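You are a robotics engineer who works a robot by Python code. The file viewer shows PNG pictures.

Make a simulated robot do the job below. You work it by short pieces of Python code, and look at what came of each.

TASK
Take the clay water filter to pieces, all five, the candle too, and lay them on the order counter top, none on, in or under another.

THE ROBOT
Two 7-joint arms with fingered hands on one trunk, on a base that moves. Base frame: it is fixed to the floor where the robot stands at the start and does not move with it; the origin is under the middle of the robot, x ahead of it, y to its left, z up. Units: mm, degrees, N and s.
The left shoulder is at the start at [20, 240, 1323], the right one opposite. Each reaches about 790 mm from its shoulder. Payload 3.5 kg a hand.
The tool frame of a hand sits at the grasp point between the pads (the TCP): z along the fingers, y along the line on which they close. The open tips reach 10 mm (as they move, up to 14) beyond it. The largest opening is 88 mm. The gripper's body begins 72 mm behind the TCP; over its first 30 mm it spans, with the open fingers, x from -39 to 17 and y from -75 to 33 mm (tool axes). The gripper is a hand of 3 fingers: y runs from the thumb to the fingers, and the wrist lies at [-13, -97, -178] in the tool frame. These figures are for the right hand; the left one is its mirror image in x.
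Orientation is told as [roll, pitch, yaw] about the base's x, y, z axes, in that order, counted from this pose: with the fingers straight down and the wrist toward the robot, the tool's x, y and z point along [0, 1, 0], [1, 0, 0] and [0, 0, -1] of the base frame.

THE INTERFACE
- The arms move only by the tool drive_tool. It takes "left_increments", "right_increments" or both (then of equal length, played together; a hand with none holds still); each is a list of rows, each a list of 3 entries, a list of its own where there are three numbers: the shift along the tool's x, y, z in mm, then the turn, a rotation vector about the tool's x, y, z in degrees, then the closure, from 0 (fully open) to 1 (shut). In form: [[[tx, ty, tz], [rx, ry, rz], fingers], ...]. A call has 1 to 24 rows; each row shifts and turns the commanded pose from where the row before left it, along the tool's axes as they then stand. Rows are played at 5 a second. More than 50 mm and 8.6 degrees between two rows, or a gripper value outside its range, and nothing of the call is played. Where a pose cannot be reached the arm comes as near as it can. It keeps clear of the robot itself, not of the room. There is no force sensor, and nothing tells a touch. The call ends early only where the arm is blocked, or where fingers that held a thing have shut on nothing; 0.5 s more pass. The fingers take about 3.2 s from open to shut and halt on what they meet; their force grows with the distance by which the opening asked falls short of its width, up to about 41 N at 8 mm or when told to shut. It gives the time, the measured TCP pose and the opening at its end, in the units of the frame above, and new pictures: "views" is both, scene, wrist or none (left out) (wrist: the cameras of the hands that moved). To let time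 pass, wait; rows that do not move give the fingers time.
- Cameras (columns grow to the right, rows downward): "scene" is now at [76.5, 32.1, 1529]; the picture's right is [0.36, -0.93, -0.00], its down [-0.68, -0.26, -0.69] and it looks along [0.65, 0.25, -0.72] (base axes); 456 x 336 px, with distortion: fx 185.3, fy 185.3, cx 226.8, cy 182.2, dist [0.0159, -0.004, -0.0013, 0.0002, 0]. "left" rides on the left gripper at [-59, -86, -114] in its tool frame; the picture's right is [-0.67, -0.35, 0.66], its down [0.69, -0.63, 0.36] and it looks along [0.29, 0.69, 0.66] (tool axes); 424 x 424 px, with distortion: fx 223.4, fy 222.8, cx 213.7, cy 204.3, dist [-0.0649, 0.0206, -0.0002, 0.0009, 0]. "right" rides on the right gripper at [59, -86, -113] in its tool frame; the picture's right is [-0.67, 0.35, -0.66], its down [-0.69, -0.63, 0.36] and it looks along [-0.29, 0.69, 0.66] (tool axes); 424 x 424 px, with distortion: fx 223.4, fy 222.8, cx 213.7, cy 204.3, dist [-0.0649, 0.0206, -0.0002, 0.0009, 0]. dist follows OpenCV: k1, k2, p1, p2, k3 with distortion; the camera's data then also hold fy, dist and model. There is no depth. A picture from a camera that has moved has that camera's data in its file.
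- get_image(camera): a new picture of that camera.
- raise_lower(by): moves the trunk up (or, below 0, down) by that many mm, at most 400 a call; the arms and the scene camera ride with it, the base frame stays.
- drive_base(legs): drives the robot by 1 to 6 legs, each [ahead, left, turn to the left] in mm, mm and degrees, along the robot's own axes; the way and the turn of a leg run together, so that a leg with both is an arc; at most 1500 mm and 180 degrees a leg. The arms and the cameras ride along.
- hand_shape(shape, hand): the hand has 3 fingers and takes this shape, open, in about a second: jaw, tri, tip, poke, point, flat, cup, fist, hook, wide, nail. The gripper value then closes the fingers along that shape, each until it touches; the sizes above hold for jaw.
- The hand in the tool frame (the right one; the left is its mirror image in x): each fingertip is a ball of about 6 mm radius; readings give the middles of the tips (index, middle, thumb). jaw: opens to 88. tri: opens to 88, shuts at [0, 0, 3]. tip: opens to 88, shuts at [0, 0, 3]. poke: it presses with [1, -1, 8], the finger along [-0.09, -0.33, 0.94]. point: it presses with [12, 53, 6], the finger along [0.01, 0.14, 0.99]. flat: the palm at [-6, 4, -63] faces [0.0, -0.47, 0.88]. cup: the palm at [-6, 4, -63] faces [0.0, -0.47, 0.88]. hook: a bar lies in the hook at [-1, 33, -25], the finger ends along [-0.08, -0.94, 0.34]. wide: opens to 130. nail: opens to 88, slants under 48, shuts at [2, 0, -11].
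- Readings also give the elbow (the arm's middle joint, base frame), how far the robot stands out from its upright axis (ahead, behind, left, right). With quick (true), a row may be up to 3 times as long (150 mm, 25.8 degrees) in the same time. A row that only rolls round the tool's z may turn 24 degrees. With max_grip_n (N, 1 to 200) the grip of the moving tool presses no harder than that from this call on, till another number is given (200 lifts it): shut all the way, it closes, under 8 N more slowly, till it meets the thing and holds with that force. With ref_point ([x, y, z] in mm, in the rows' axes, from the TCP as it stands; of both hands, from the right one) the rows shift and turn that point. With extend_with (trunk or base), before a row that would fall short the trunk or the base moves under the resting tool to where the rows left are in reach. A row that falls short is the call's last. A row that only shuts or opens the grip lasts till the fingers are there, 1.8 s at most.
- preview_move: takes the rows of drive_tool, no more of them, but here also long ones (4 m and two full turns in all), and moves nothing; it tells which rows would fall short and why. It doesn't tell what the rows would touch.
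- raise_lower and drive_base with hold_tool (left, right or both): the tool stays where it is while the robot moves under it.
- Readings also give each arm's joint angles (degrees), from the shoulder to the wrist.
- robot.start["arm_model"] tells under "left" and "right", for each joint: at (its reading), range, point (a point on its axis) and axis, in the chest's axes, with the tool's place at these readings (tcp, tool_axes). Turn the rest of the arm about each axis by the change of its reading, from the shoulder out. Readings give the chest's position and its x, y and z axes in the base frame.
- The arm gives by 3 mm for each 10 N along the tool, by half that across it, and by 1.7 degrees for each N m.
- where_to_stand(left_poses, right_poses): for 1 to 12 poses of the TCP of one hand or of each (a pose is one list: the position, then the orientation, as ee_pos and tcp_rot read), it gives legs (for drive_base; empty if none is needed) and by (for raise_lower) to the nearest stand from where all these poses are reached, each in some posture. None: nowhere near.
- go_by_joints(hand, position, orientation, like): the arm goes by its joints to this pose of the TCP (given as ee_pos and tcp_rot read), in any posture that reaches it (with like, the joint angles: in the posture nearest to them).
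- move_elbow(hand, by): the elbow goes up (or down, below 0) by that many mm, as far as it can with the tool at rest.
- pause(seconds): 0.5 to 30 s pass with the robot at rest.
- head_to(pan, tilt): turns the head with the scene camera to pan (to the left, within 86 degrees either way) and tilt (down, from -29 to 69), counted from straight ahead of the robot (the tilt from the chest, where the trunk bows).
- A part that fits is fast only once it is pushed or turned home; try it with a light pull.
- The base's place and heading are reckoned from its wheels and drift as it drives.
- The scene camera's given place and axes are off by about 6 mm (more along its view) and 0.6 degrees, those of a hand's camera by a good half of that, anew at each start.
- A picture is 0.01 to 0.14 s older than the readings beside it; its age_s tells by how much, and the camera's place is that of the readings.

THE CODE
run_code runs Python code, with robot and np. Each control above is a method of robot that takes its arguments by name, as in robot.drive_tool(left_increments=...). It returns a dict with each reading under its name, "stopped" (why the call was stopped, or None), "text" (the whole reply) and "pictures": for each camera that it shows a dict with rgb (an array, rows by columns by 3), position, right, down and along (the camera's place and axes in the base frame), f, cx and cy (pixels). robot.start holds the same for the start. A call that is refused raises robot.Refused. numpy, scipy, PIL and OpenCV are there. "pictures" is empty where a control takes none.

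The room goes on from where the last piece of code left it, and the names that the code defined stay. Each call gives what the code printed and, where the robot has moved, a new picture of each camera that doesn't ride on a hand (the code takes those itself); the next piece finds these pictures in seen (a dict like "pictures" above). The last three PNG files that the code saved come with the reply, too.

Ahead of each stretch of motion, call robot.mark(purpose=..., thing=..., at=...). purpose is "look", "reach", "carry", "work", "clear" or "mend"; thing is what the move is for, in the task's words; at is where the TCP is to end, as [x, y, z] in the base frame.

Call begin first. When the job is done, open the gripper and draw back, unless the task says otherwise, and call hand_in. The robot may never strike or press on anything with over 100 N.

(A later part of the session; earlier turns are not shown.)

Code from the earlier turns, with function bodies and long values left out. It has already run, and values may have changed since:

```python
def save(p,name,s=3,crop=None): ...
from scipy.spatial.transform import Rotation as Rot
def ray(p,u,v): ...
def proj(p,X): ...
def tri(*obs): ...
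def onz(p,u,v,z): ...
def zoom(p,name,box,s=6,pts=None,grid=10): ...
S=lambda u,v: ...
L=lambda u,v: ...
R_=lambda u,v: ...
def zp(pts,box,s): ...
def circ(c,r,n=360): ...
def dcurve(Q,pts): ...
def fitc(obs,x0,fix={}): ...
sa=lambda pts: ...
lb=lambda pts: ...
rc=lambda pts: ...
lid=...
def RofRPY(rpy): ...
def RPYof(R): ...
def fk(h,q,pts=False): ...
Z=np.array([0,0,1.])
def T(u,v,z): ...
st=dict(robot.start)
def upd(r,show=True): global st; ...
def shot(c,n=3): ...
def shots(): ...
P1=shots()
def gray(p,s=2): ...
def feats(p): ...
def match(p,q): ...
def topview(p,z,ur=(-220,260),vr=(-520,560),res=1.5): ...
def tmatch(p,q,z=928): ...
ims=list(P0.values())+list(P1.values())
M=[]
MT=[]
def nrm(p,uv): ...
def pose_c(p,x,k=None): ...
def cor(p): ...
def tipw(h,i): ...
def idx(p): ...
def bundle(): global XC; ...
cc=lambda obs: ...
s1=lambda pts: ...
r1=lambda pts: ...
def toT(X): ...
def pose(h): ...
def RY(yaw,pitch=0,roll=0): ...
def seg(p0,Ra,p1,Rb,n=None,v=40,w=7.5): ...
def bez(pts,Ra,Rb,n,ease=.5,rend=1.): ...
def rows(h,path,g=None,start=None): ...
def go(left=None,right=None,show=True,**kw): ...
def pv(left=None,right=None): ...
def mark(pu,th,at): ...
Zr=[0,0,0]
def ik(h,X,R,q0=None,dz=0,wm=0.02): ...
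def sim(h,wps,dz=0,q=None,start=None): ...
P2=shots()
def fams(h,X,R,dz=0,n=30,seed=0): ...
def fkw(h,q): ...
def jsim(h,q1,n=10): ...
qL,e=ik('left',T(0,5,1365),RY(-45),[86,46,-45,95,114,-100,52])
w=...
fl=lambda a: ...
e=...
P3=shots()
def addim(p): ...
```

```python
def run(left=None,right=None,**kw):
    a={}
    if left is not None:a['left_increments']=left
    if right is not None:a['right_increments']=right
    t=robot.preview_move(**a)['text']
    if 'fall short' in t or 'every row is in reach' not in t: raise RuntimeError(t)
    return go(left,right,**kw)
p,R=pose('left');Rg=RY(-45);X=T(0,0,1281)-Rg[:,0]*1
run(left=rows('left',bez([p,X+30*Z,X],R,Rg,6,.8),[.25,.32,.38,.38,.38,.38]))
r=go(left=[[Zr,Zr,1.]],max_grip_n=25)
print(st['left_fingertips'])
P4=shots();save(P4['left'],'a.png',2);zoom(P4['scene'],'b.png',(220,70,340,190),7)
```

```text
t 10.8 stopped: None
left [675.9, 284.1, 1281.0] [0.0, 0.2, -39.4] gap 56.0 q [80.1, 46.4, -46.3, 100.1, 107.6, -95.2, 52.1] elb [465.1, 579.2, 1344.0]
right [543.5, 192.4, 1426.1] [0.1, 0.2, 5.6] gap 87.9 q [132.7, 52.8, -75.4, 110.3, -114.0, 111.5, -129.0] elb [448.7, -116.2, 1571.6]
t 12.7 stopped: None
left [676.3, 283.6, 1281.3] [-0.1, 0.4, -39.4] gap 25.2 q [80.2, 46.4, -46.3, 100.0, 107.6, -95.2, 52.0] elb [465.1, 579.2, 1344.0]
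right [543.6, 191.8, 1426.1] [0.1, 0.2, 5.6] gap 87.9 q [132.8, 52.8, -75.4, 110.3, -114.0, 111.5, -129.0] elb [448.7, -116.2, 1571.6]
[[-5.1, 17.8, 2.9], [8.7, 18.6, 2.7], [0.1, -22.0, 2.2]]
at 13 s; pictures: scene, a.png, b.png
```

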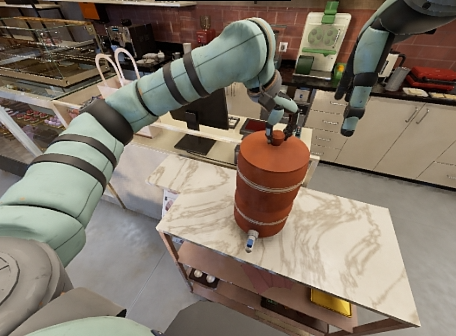

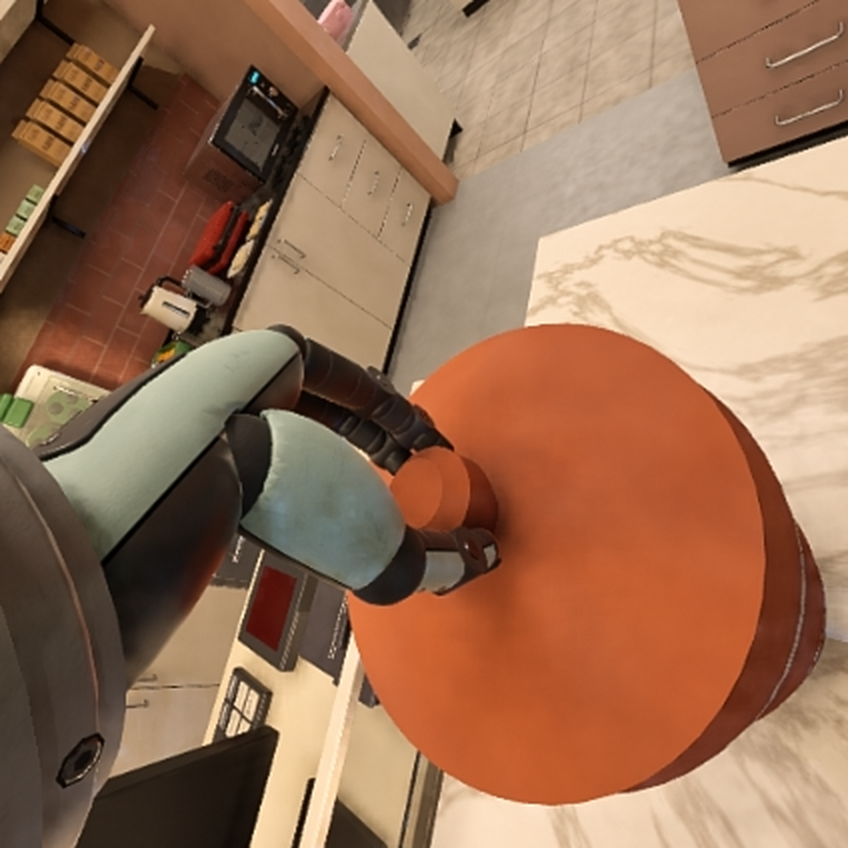

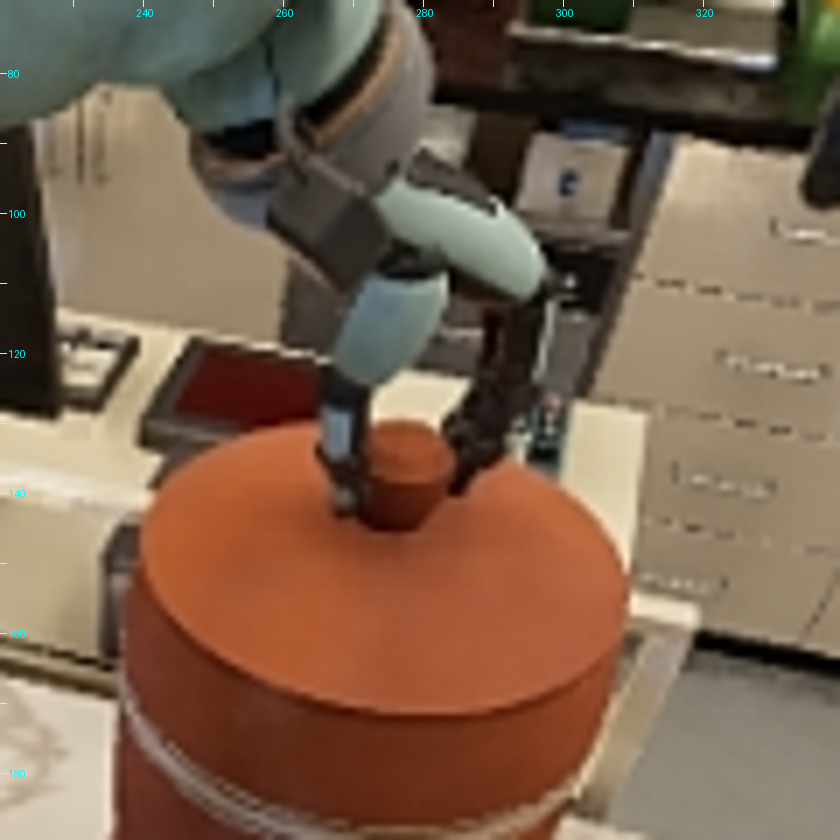

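```python
LIDP=(75,225)
mark('carry','lid',T(*LIDP,975))
p,R=pose('left')
run(left=rows('left',[(p+d*Z,R) for d in (4,11,21,34,48,58)]))
print(st['left_fingertips'])
P5=shots();save(P5['left'],'a.png',2);zoom(P5['scene'],'b.png',(220,70,340,190),7);zoom(P5['right'],'c.png',(20,90,230,300),4)
```

```text
t 14.3 stopped: None
left [675.8, 285.2, 1340.0] [0.0, -0.4, -39.4] gap 22.3 q [87.8, 47.4, -45.7, 95.5, 115.1, -99.0, 52.6] elb [465.4, 572.3, 1384.8]
right [543.8, 192.5, 1426.0] [0.1, 0.2, 5.6] gap 87.9 q [132.8, 52.8, -75.4, 110.3, -114.0, 111.6, -129.0] elb [448.7, -116.2, 1571.6]
[[-7.1, 17.2, 3.1], [9.5, 18.2, 4.2], [-1.3, -23.0, 3.0]]
at 14 s; pictures: scene, a.png, b.png, c.png
```

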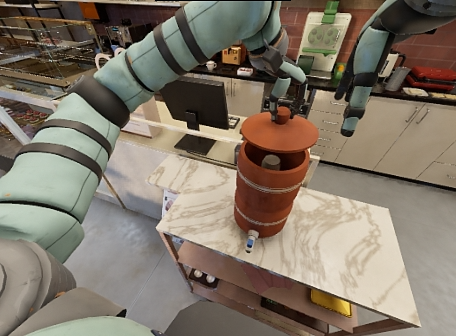

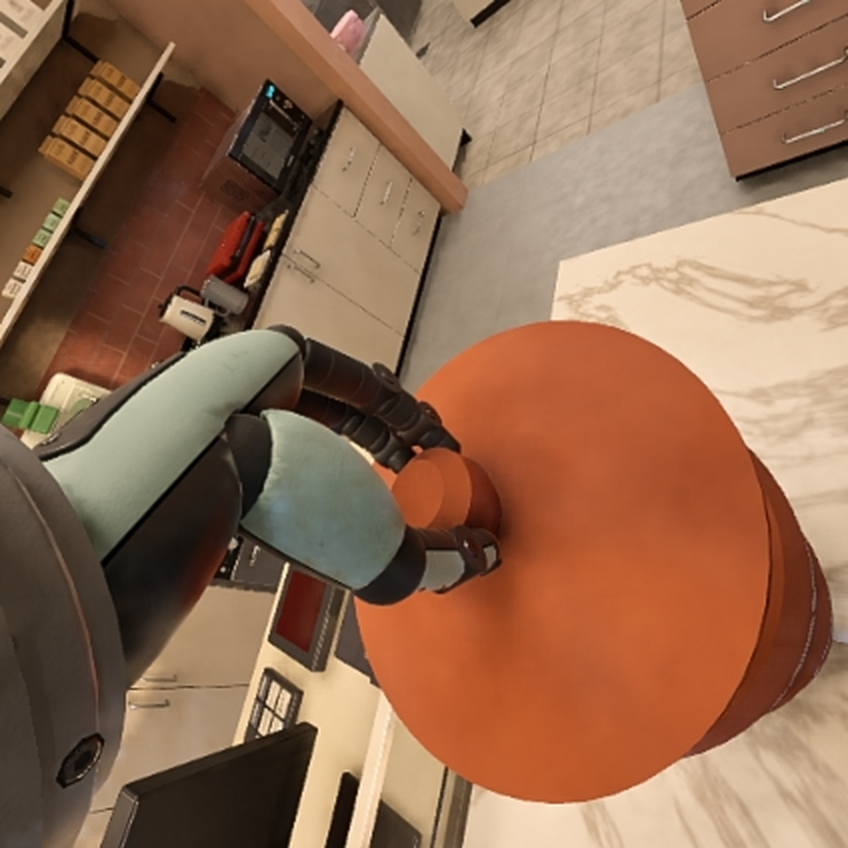

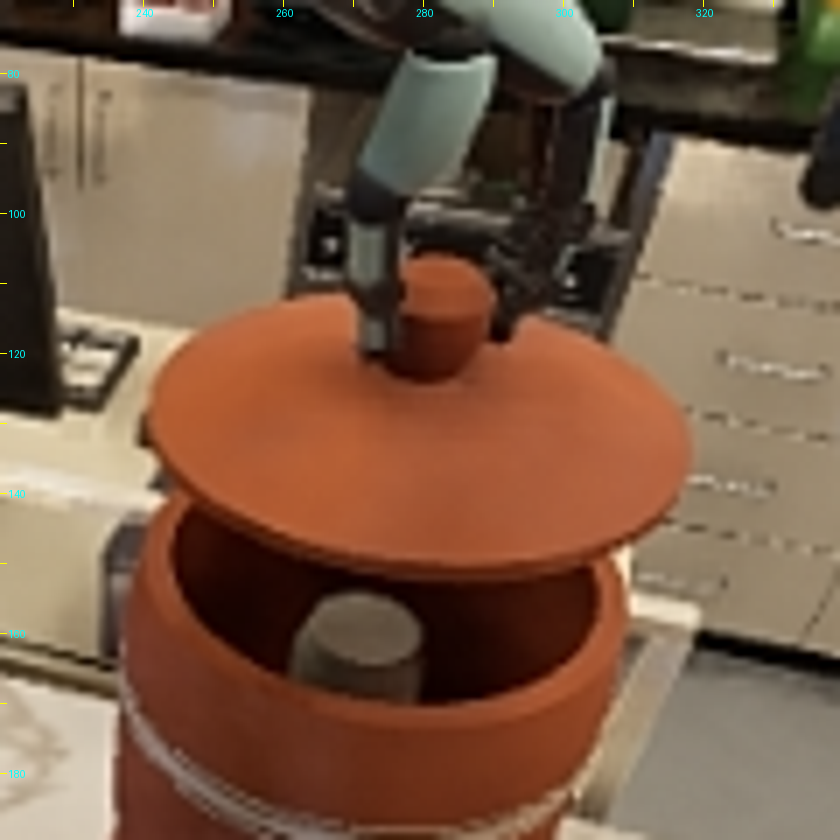

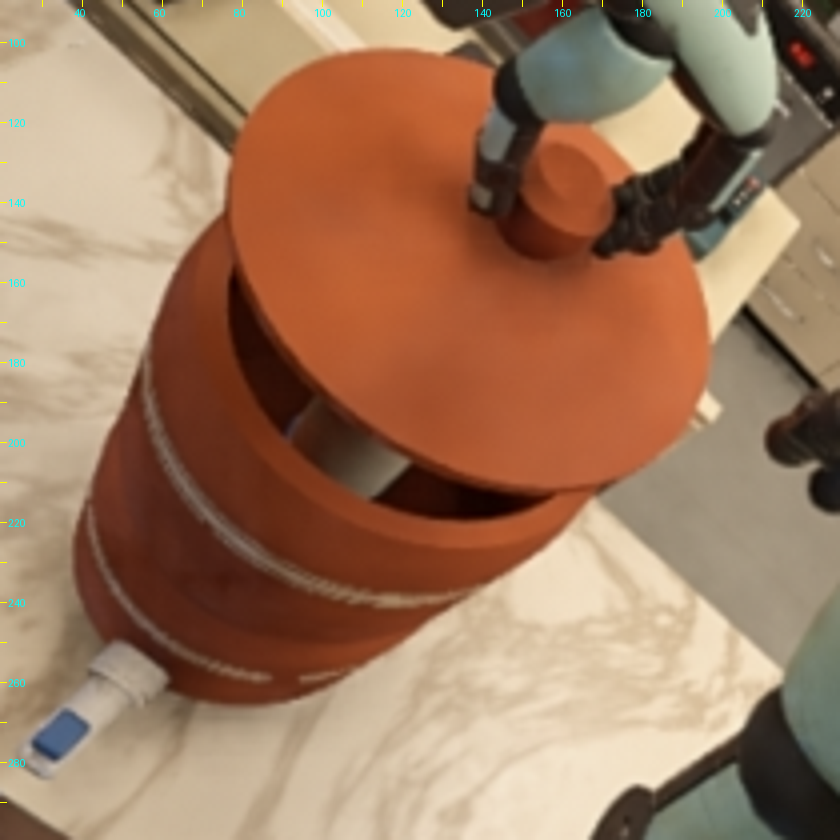

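```python
gc=tri((cor(P1['right']),199.7,193.2),(cor(P2['left']),264.7,152.2));print('guard corner',toT(gc[0]),gc[1])
p,R=pose('left')
path=bez([p,T(50,180,1360),T(90,285,1390),T(78,232,1300),T(*LIDP,1150),T(*LIDP,1000)],R,RY(-30),18,.8)
for a,b in path:
    t=toT(a);d=np.hypot(t[0],t[1]);assert t[2]>1315 or d>210,t
assert toT(gc[0])[0]>230
run(left=rows('left',path))
print(st['left_fingertips'])
P6=shots();save(P6['left'],'a.png',2);zoom(P6['scene'],'b.png',(150,110,330,260),5);zoom(P6['right'],'c.png',(20,100,200,290),5)
```

```text
guard corner [ 262.4 -161.5 1067.2] [2.1, 2.1]
t 18.8 stopped: None
left [727.0, 518.2, 1000.1] [0.0, 0.3, -24.4] gap 22.1 q [39.0, 50.1, -35.5, 81.1, 82.2, -64.6, 11.9] elb [365.9, 641.2, 1187.7]
right [543.9, 193.9, 1426.3] [0.0, 0.2, 5.6] gap 87.9 q [132.8, 52.9, -75.4, 110.2, -114.0, 111.6, -129.1] elb [446.2, -115.6, 1569.1]
[[-7.1, 17.2, 3.1], [9.5, 18.6, 2.9], [-2.2, -22.3, 1.9]]
at 19 s; pictures: scene, a.png, b.png, c.png
```

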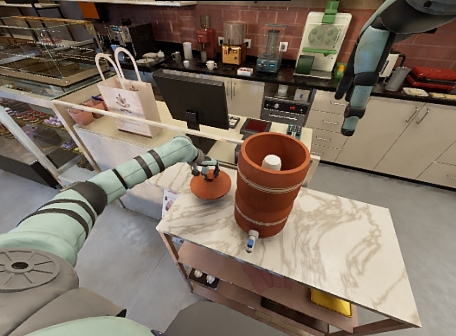

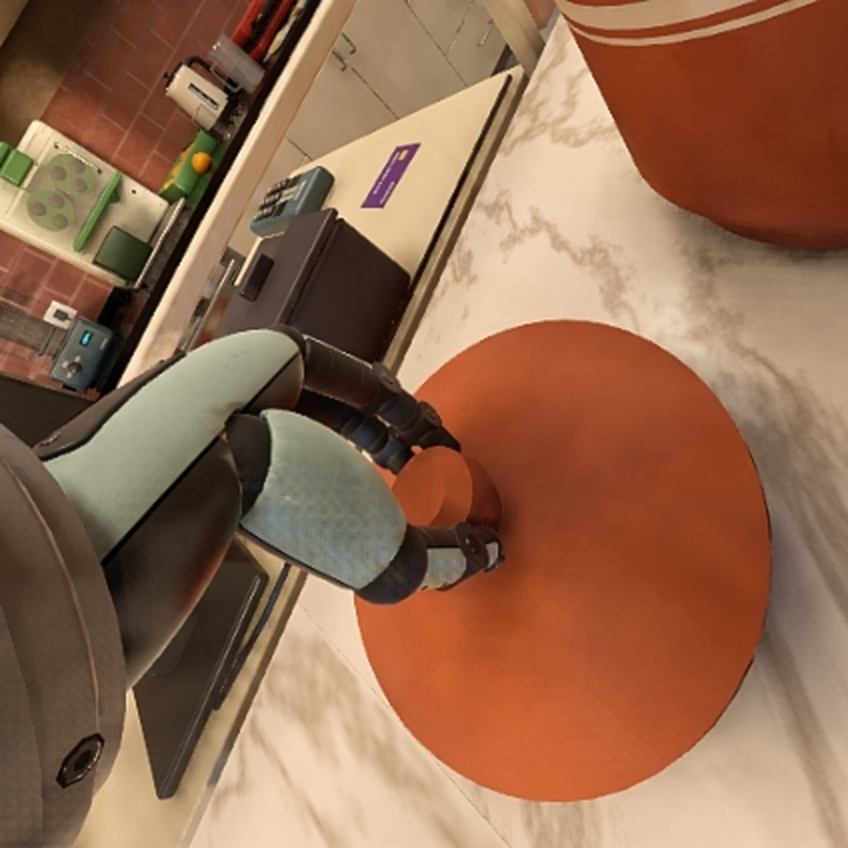

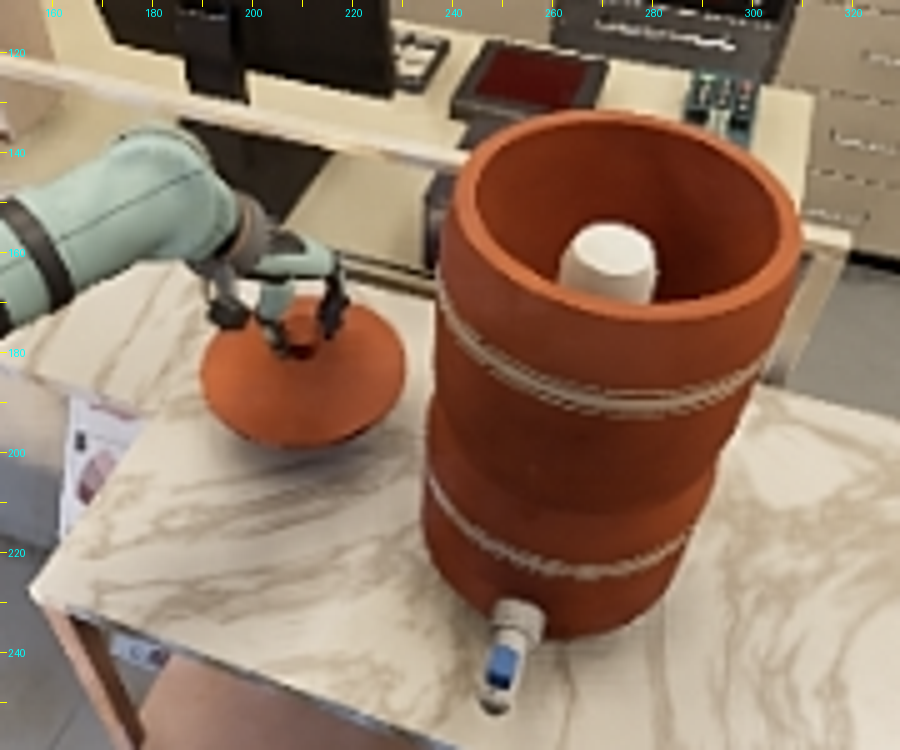

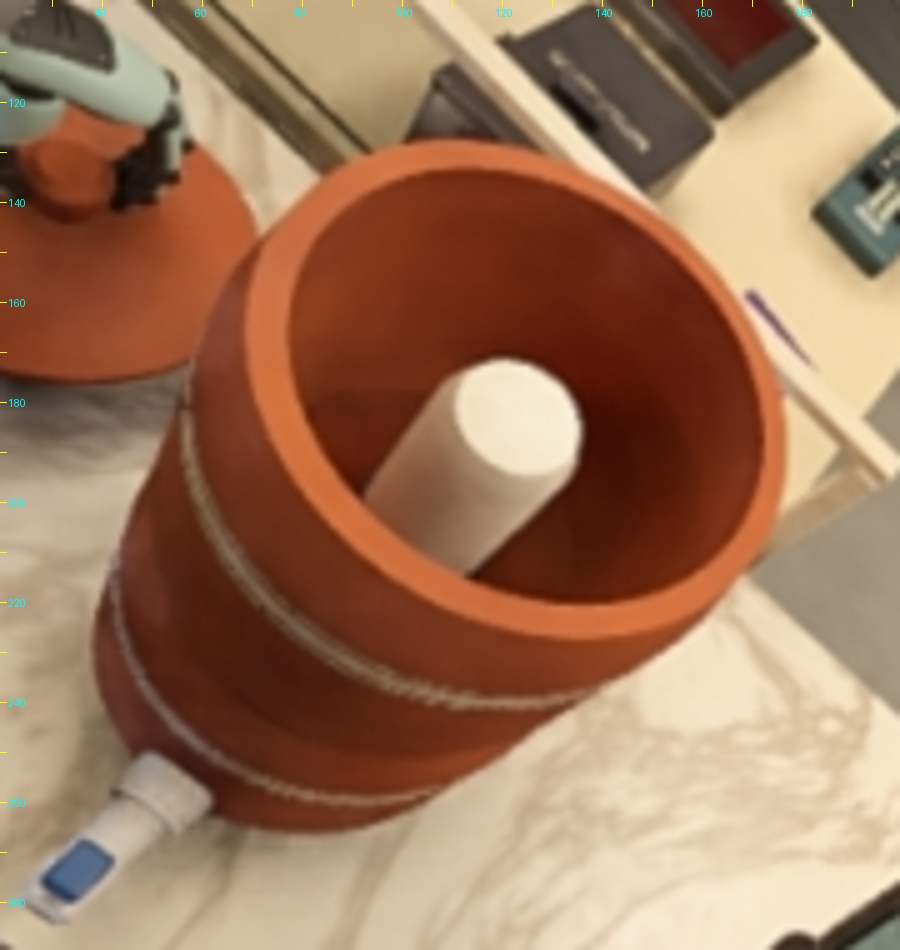

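```python
n0=len(MT)
for q in ims: MT.append(tmatch(q,P6['left'],924))
ims.append(P6['left']);print([len(m) for m in MT[n0:]]);bundle()
s6=lambda pts:(P6['scene'],zp(pts,(150,110),5));r6=lambda pts:(P6['right'],zp(pts,(20,100),5))
ri=[s6([(474,195),(490,240),(550,280),(660,305),(740,287),(780,240),(750,180),(680,135),(590,120),(510,140)]),r6([(288,335),(305,415),(365,505),(470,578),(585,605),(690,580),(750,510),(765,430),(735,325),(660,238),(560,182),(460,169),(370,192),(305,262)])]
ro=[r6([(244,335),(262,420),(330,520),(440,600),(575,639),(690,615),(765,540),(787,440),(760,330),(560,160),(450,141),(340,167),(268,235)])]
ct=[s6([(572,250),(590,272),(620,277),(650,255),(635,230),(605,223)]),r6([(455,405),(470,445),(525,474),(570,460),(582,425),(555,378),(505,359),(468,373)])]
a=fitc(cc(ri),[676,286,1243,75]);print('rim in',a)
print('rim out',fitc(cc(ro),[676,286,1243,86],{2:a[0][2]}))
print('candle',fitc(cc(ct),[676,286,1220,22]),fitc(cc(ct),[676,286,1220,22],{0:a[0][0],1:a[0][1]}))
print('lid',fitc(cc(lid),[676,288,1240,85]))
l6=lambda pts:(P6['left'],zp(pts,(0,0),2))
print('lid now',fitc(cc([l6([(355,600),(385,705),(460,775),(555,802),(660,775),(735,690),(771,560),(745,445),(670,355),(570,319),(480,341),(425,385)]),s6([(201,378),(230,425),(300,447),(370,425),(406,370),(385,320)]),r6([(10,370),(90,382),(180,365),(250,215),(210,160)])]),[727,518,968,86.5],{3:86.5}))
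print('base',fitc(cc([l6([(715,222),(750,238),(790,246),(835,248)])]),[676,286,925,80],{0:676,1:286}))
zoom(cor(P6['right']),'c.png',(20,100,200,290),5,pts=np.vstack([circ(T(0,0,z),25,40) for z in (1205,1160)]))
```

```text
[0, 0, 0, 0, 3, 0, 0, 0]
[[-1.84 -1.41 -0.74 -0.1   0.6  -0.28]
 [ 0.07  1.08  1.64  0.09  0.34  0.24]
 [ 4.43 -0.76 -1.38  0.31 -0.07 -0.11]] [  0.15   0.19  -0.07 920.12] sd [0.75 0.77 1.   0.07 0.09 0.09 0.82 0.78 1.16 0.08 0.07 0.08 0.81 0.79 1.1  0.09 0.08 0.09 0.76 0.8  0.05 1.86] med 0.18683206264852129
rim in (array([ 680.1,  287.6, 1240. ,   77.4]), np.float64(0.32))
rim out (array([ 679.7,  288.1, 1240. ,   87.6]), np.float64(0.32))
candle (array([ 680.2,  288. , 1208.9,   21.8]), np.float64(0.22)) (array([ 680.1,  287.6, 1208.9,   21.8]), np.float64(0.26))
lid (array([ 677.1,  286.5, 1248.3,   86.8]), np.float64(0.46))
lid now (array([724.6, 520.5, 966.3,  86.5]), np.float64(0.76))
base (array([676. , 286. , 924.7,  81.5]), np.float64(0.03))
at 19 s; pictures: c.png
```

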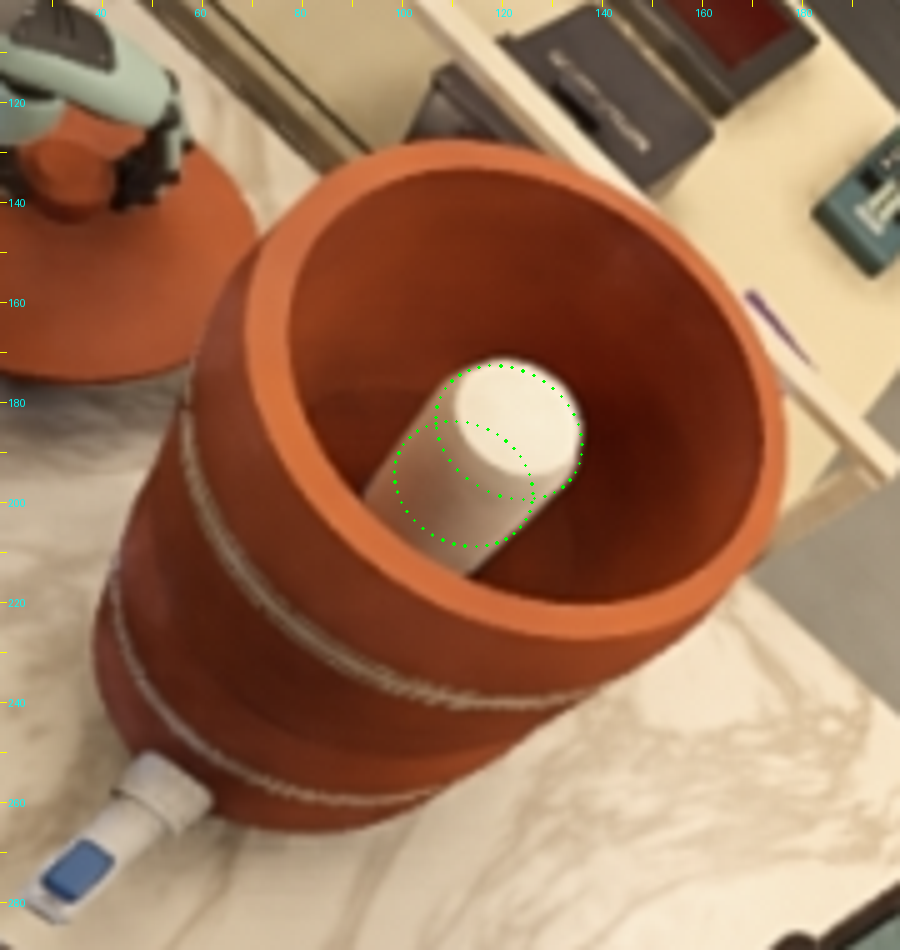

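```python
p,R=pose('left')
run(left=rows('left',[(p-d*Z,R) for d in (9,18,24,28,31,33)]))
print(st['left_fingertips'])
P7=shots();save(P7['left'],'a.png',2);zoom(P7['scene'],'b.png',(170,140,250,220),10)
```

```text
t 20.5 stopped: None
left [727.9, 517.6, 967.9] [0.0, 0.3, -24.4] gap 21.3 q [37.5, 47.3, -36.1, 77.0, 79.9, -60.6, 7.8] elb [362.1, 634.1, 1173.0]
right [543.9, 193.8, 1426.3] [0.0, 0.2, 5.6] gap 87.9 q [132.8, 52.9, -75.4, 110.2, -114.0, 111.6, -129.1] elb [446.2, -115.6, 1569.1]
[[-4.8, 17.6, 4.5], [9.5, 18.6, 2.9], [-1.7, -23.0, 2.9]]
at 20 s; pictures: scene, a.png, b.png
```

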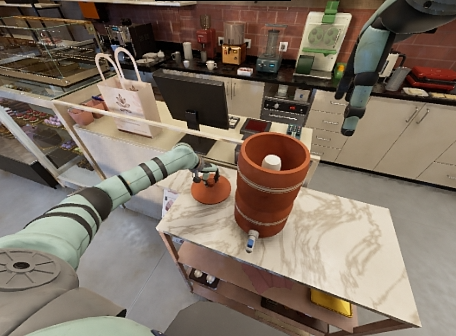

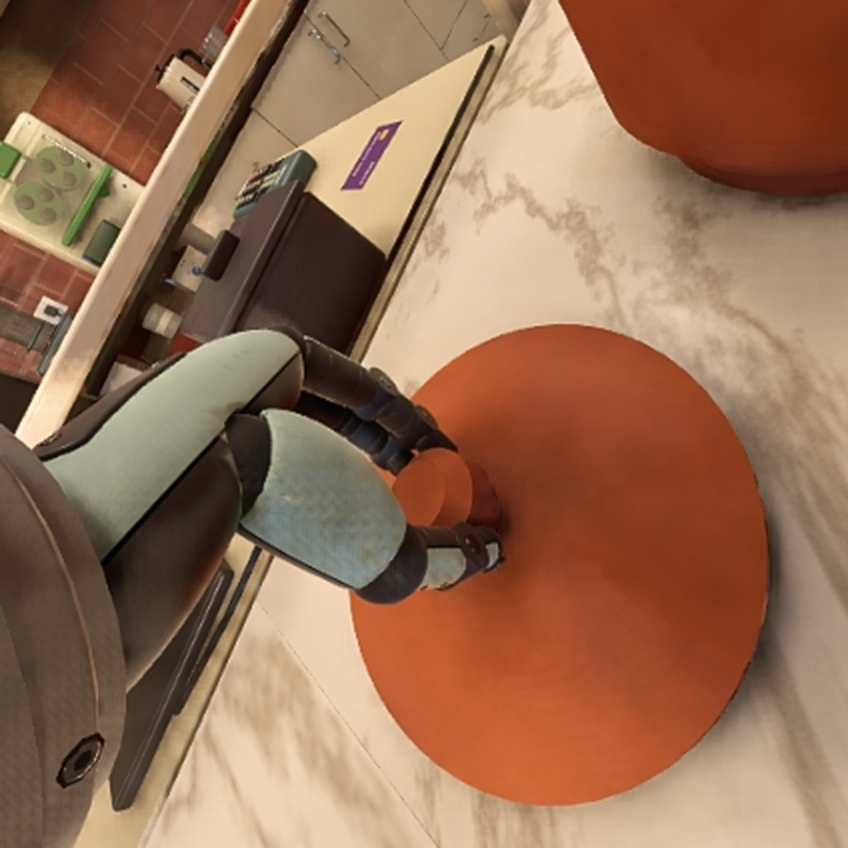

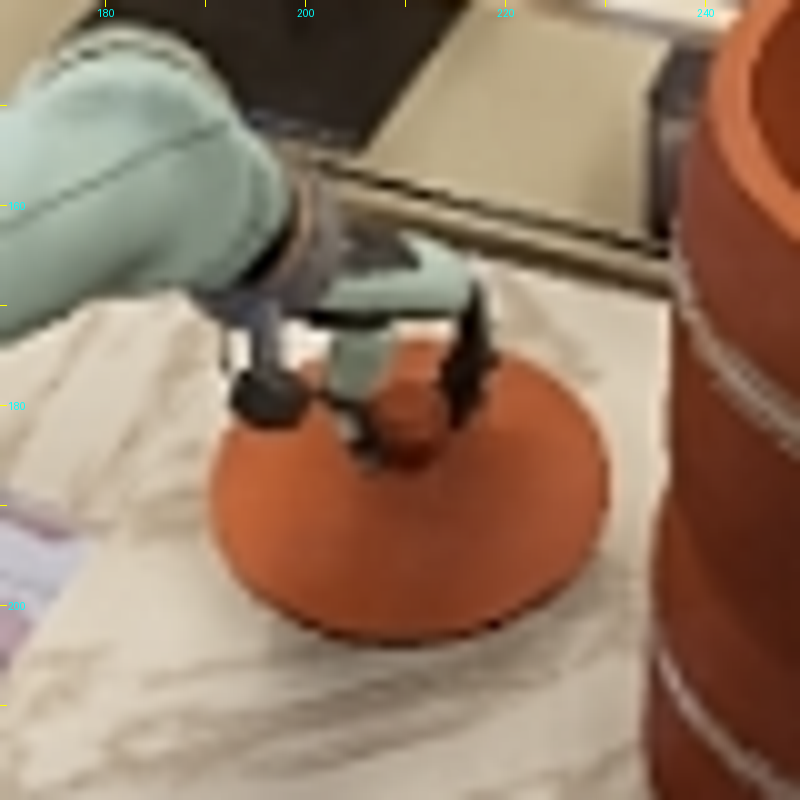

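```python
mark('clear','lid',T(0,175,1290))
go(left=[[Zr,Zr,.42]],show=False)
p,R=pose('left');print(st['left_finger_gap'])
path=[(p+10*Z,R),(p+30*Z,R)]+bez([p+30*Z,p+150*Z,T(20,225,1290),T(0,175,1290)],R,RY(-90),11,.4)
run(left=rows('left',path))
qR,e=ik('right',T(-5,-10,1340),RY(25),[89,30,-50,87,103,-97,58]);print(qR.round(),e)
jsim('right',qR)
P8=shots();save(P8['left'],'a.png',2)
```

```text
50.9
t 25.5 stopped: None
left [657.7, 460.9, 1292.1] [0.3, -0.2, -84.3] gap 50.9 q [71.8, 60.2, -35.7, 79.8, 153.1, -117.4, -9.6] elb [418.0, 644.2, 1343.4]
right [543.6, 193.4, 1426.3] [0.0, 0.2, 5.6] gap 87.9 q [132.8, 52.8, -75.5, 110.2, -114.0, 111.6, -129.1] elb [446.2, -115.6, 1569.1]
[ 100.   33.  -56.   88.  106. -104.   84.] 0.006635748600878899
[-143.6  -80.7 1427.9] [-0.  0.  6.] wr [-207.   -93.2 1562. ] elb [-265.5 -377.1 1570.3]
[-179.2   -8.5 1420.5] [22. 16.  8.] wr [-205.4  -70.8 1553.2] elb [-251.3 -370.7 1559.8]
[-218.1   57.8 1449.9] [48. 37. 13.] wr [-206.3  -49.3 1552.7] elb [-237.6 -364.6 1548.1]
[-233.2  105.3 1511.9] [90. 60. 35.] wr [-203.2  -31.9 1561.2] elb [-224.6 -358.7 1535.2]
[-205.7  127.1 1580.9] [173.  62. 100.] wr [-190.   -20.8 1574.1] elb [-212.3 -353.  1521.3]
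[-138.9  124.4 1623.8] [-140.   35.  127.] wr [-165.1  -16.5 1583.3] elb [-200.9 -347.5 1506.3]
[ -56.6  104.5 1618.6] [-113.    4.  126.] wr [-132.4  -18.  1581.1] elb [-190.4 -342.2 1490.4]
[  10.4   76.5 1565.7] [-85. -23. 110.] wr [ -99.8  -23.5 1564.5] elb [-180.9 -337.  1473.7]
[  40.8   47.  1484.8] [-46. -33.  78.] wr [ -75.   -31.1 1536.4] elb [-172.5 -332.1 1456.1]
[  31.3   18.2 1402.8] [-14. -21.  48.] wr [ -61.6  -39.6 1503.9] elb [-165.2 -327.3 1437.9]
[  -5.  -10. 1340.] [ 0. -0. 31.] wr [ -57.5  -48.5 1473.9] elb [-159.1 -322.6 1419.2]
at 26 s; pictures: scene, a.png
```

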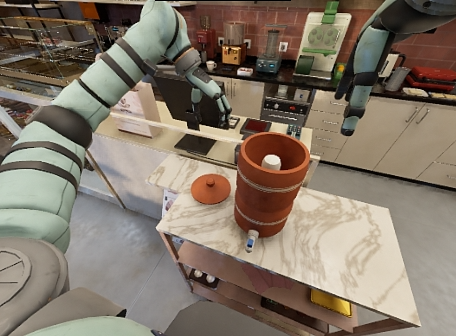

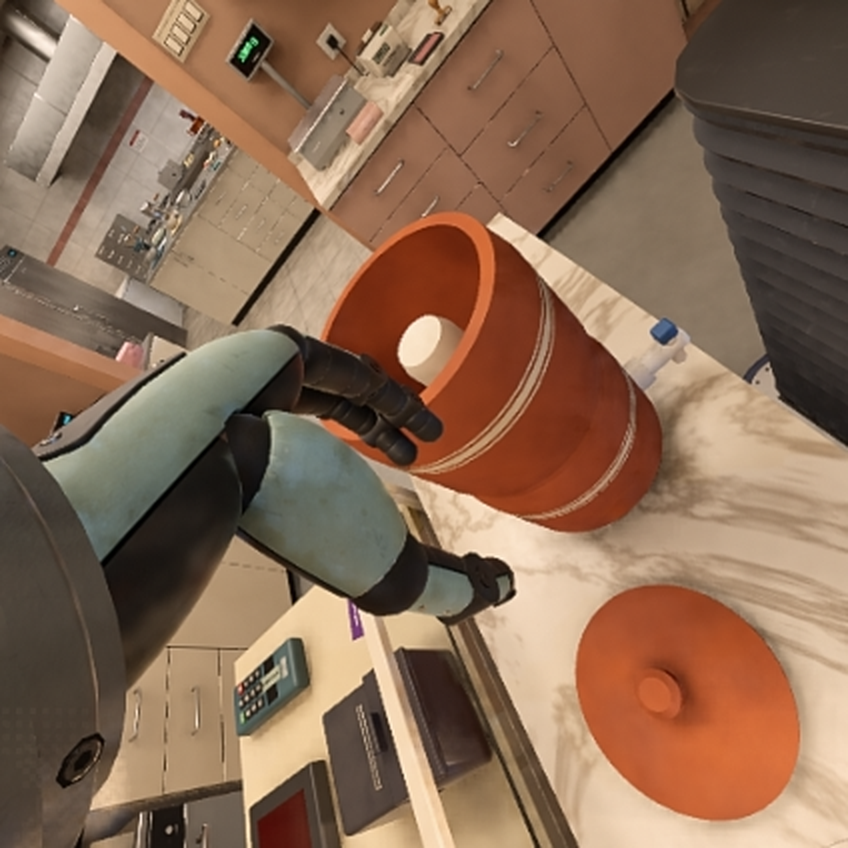

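```python
mark('reach','candle',T(2,1,1188))
r=upd(robot.go_by_joints(hand='right',position=fl(T(-5,-10,1340)),orientation=fl(RPYof(RY(25))),like=fl(qR)))
P9=shots();save(P9['right'],'a.png',2)
zoom(P9['left'],'b.png',(300,145,360,205),14)
x=tri((cor(P1['scene']),201.3,300.3),(cor(P8['left']),339,41));print('column',toT(x[0]),x[1])
zoom(P9['right'],'c.png',(20,170,260,410),4)
```

```text
t 30.4 stopped: None
left [658.0, 461.0, 1291.9] [0.1, -0.3, -84.3] gap 50.9 q [71.5, 60.2, -35.6, 80.1, 153.0, -117.1, -9.6] elb [416.3, 645.9, 1338.9]
right [673.3, 275.2, 1340.2] [0.3, 0.0, 30.7] gap 87.9 q [99.1, 32.6, -55.4, 89.2, 106.0, -105.4, 84.9] elb [549.4, -51.5, 1416.4]
column [-301.     8.  1175.2] [63.0, 63.0]
at 30 s; pictures: scene, a.png, b.png, c.png
```

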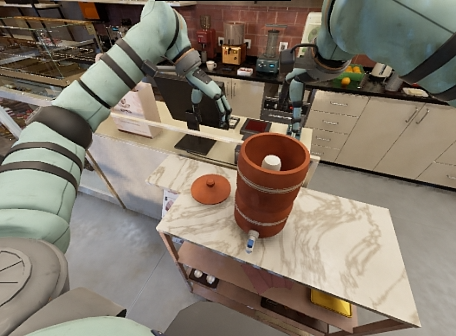

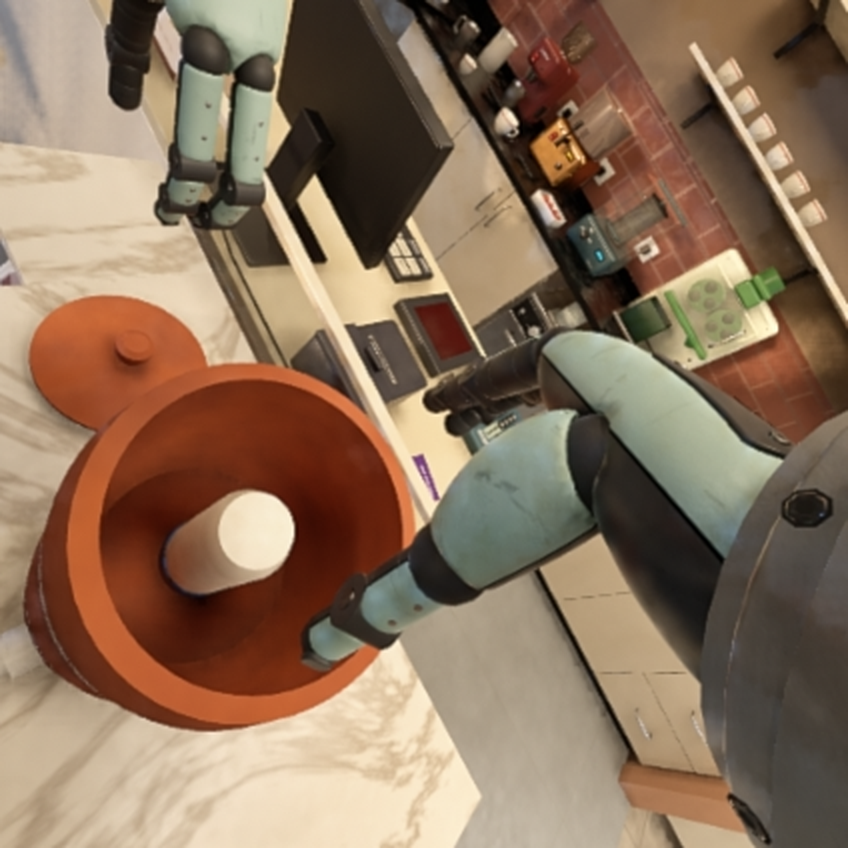

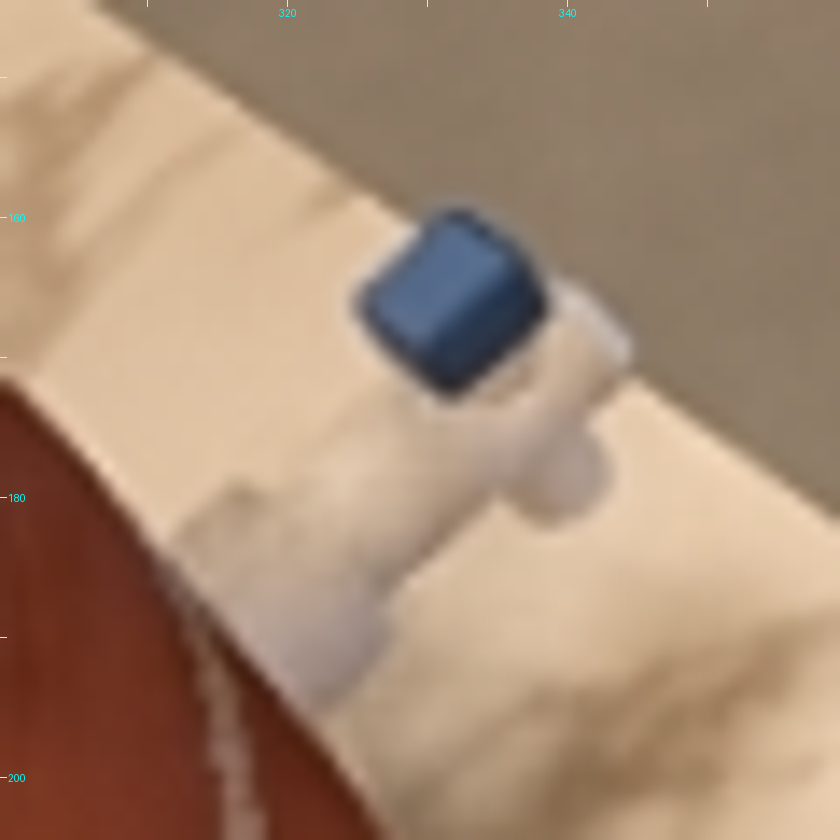

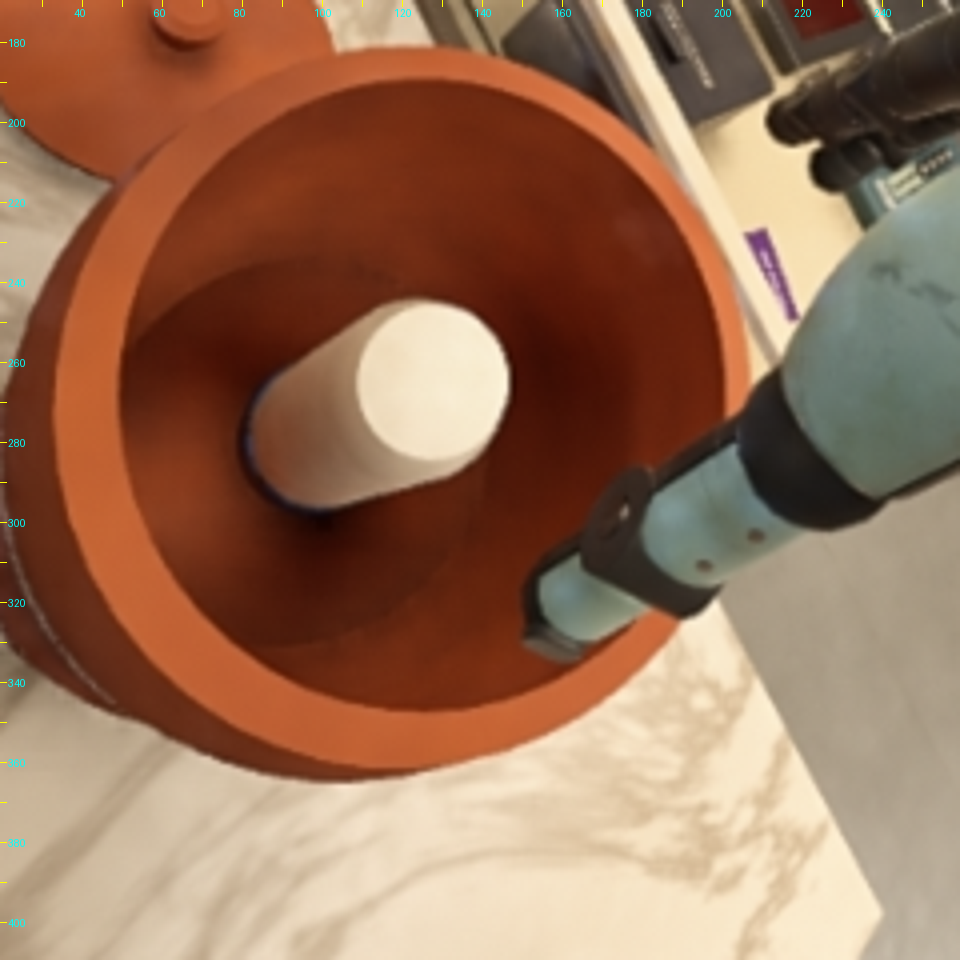

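```python
addim(P9['right']);addim(P9['left']);bundle()
r9=lambda pts:(P9['right'],zp(pts,(20,170),4));l9=lambda pts:(P9['left'],zp(pts,(0,0),2))
ri9=[r9([(119,400),(140,530),(210,635),(320,698),(430,712),(560,680),(725,380),(700,245),(620,140),(520,90),(410,78),(290,115),(190,200),(135,300)]),l9([(328,338),(350,288),(400,240),(445,224),(475,250),(478,290),(460,340),(435,376)])]
ct9=[r9([(357,380),(380,438),(435,461),(490,438),(511,380),(485,320),(430,301),(380,322)]),l9([(398,350),(410,323),(430,315),(442,328),(430,355),(410,365)])]
a=fitc(cc(ri9),[676,286,1243,75]);print('rim in',a, fitc(cc(ri9+ri),[676,286,1243,75]))
print('rim out',fitc(cc([r9([(54,410),(80,560),(160,675),(280,752),(400,769),(560,735),(748,370),(600,98),(420,45),(270,78),(80,265)])]),[676,286,1243,86],{2:a[0][2]}))
b=fitc(cc(ct9),[676,286,1220,22]);print('candle',b,fitc(cc(ct9+ct),[676,286,1220,22]))
print('floor',fitc(cc([r9([(130,345),(200,283),(300,257),(380,272),(487,490),(450,575),(370,633),(270,648)])]),[676,286,1100,72],{0:b[0][0],1:b[0][1]}))
print('foot',fitc(cc([r9([(270,378),(243,420),(243,460),(275,498),(325,513)])]),[676,286,1100,28],{0:b[0][0],1:b[0][1]}))
zoom(cor(P9['right']),'c.png',(20,170,260,410),4,pts=np.vstack([circ([b[0][0],b[0][1],z],26,40) for z in (1200,1115)]))
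```

```text
[[-1.58 -1.39 -0.84 -0.11  0.61 -0.23]
 [ 0.47  0.36  1.12  0.1   0.35  0.3 ]
 [ 4.46 -0.18 -1.1   0.31 -0.07 -0.05]] [  0.32   0.63  -0.07 921.05] sd [0.68 0.74 0.89 0.06 0.08 0.08 0.64 0.54 0.79 0.07 0.06 0.07 0.69 0.63 0.84 0.07 0.06 0.07 0.6  0.68 0.05 1.28] med 0.1904433001872526
rim in (array([ 677.8,  285.3, 1243.8,   77.3]), np.float64(1.03)) (array([ 677.3,  285.7, 1243.9,   76.9]), np.float64(0.86))
rim out (array([ 677. ,  285.5, 1243.8,   87. ]), np.float64(0.8))
candle (array([ 676.8,  286.2, 1214.3,   21.5]), np.float64(0.45)) (array([ 676.7,  286.4, 1214. ,   21.5]), np.float64(0.5))
floor (array([ 676.8,  286.2, 1102.7,   68.5]), np.float64(1.17))
foot (array([ 676.8,  286.2, 1114.8,   26.9]), np.float64(0.35))
at 30 s; pictures: c.png
```

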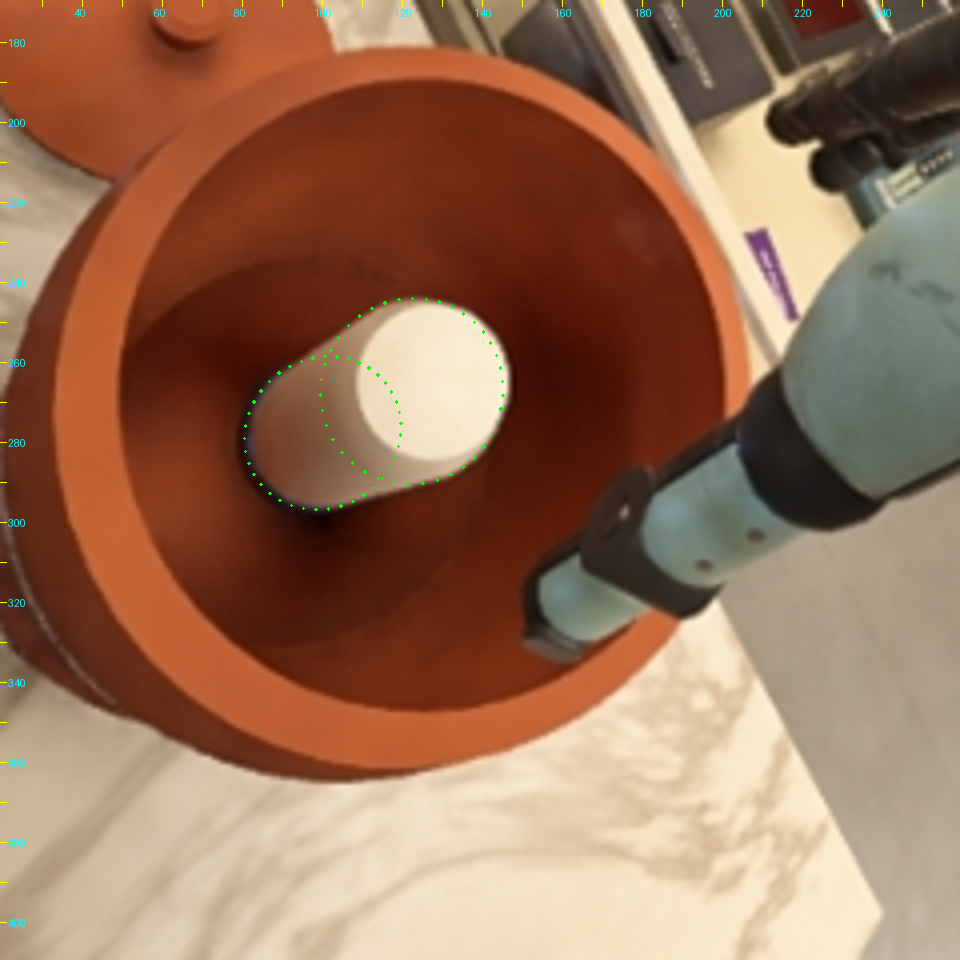

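```python
C=np.array([676.8,286.1,0.])
ry=lambda a:Rot.from_euler('y',a,degrees=True).as_matrix()
rx=lambda a:Rot.from_euler('x',a,degrees=True).as_matrix()
rz=lambda a:Rot.from_euler('z',a,degrees=True).as_matrix()
Rc=RY(25)@ry(-20)
Xc=T(0,0,1189)-Rc@np.array([-1,0,3])
print(toT(Xc))
q=sim('right',[(Xc+60*Z,Rc),(Xc,Rc),(Xc,rz(90)@Rc),(Xc+190*Z,Rc),(T(-95,-350,1200),RY(25)@ry(40)),(T(-95,-350,948),RY(25)@ry(70)),(T(-95,-350,948),RY(-30)@ry(70))])
p,R=pose('right')
path=bez([p,Xc+110*Z,Xc+80*Z,Xc],R,Rc,9,.8,rend=.55)
run(right=rows('right',path,[.05,.1]+[.13]*7))
PA=shots();save(PA['right'],'a.png',2);zoom(PA['left'],'b.png',(100,30,300,250),4);zoom(PA['scene'],'c.png',(220,90,340,210),7)
```

```text
[  -0.8    1.8 1191.5]
[  -0.8    1.8 1251.5] [-20.   0.  31.] [  99.   23.  -69.   90.   94. -111.   89.] 0.0 elb [ 355. -224.   80.]
[  -0.8    1.8 1191.5] [-20.   0.  31.] [  93.   22.  -73.   92.   86. -107.   91.] 0.0 elb [ 360. -226.   45.]
[  -0.8    1.8 1191.5] [-20.   0. 121.] [ 74.  26. -48.  81. 117. -86. -35.] 0.0 elb [ 352. -282.  -38.]
[  -0.8    1.8 1381.5] [-20.   0.  31.] [ 117.   26.  -70.   77.  111. -110.   79.] 0.0 elb [ 321. -211.  174.]
[ -95. -350. 1200.] [40. -0. 31.] [ 27.  95. -29. 108. 154. -58.   9.] 0.0 elb [ 105. -537.   34.]
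[ -95. -350.  948.] [70.  0. 31.] [ 16.  46. -22.  58. 159. -91.  -5.] 0.0 elb [ 146. -445. -198.]
[ -95. -350.  948.] [ 70.   0. -24.] [-17.  39. -10. 101. 119. -13.  -3.] 0.0 elb [ -23. -427. -231.]
t 32.7 stopped: None
left [657.8, 461.2, 1291.9] [0.1, -0.2, -84.3] gap 50.9 q [71.6, 60.2, -35.6, 80.1, 153.0, -117.1, -9.6] elb [416.3, 645.9, 1338.9]
right [675.1, 288.5, 1191.5] [-20.4, -0.1, 30.7] gap 76.3 q [93.7, 22.6, -73.6, 92.8, 86.8, -107.1, 91.8] elb [553.3, -8.0, 1365.7]
at 33 s; pictures: scene, a.png, b.png, c.png
```

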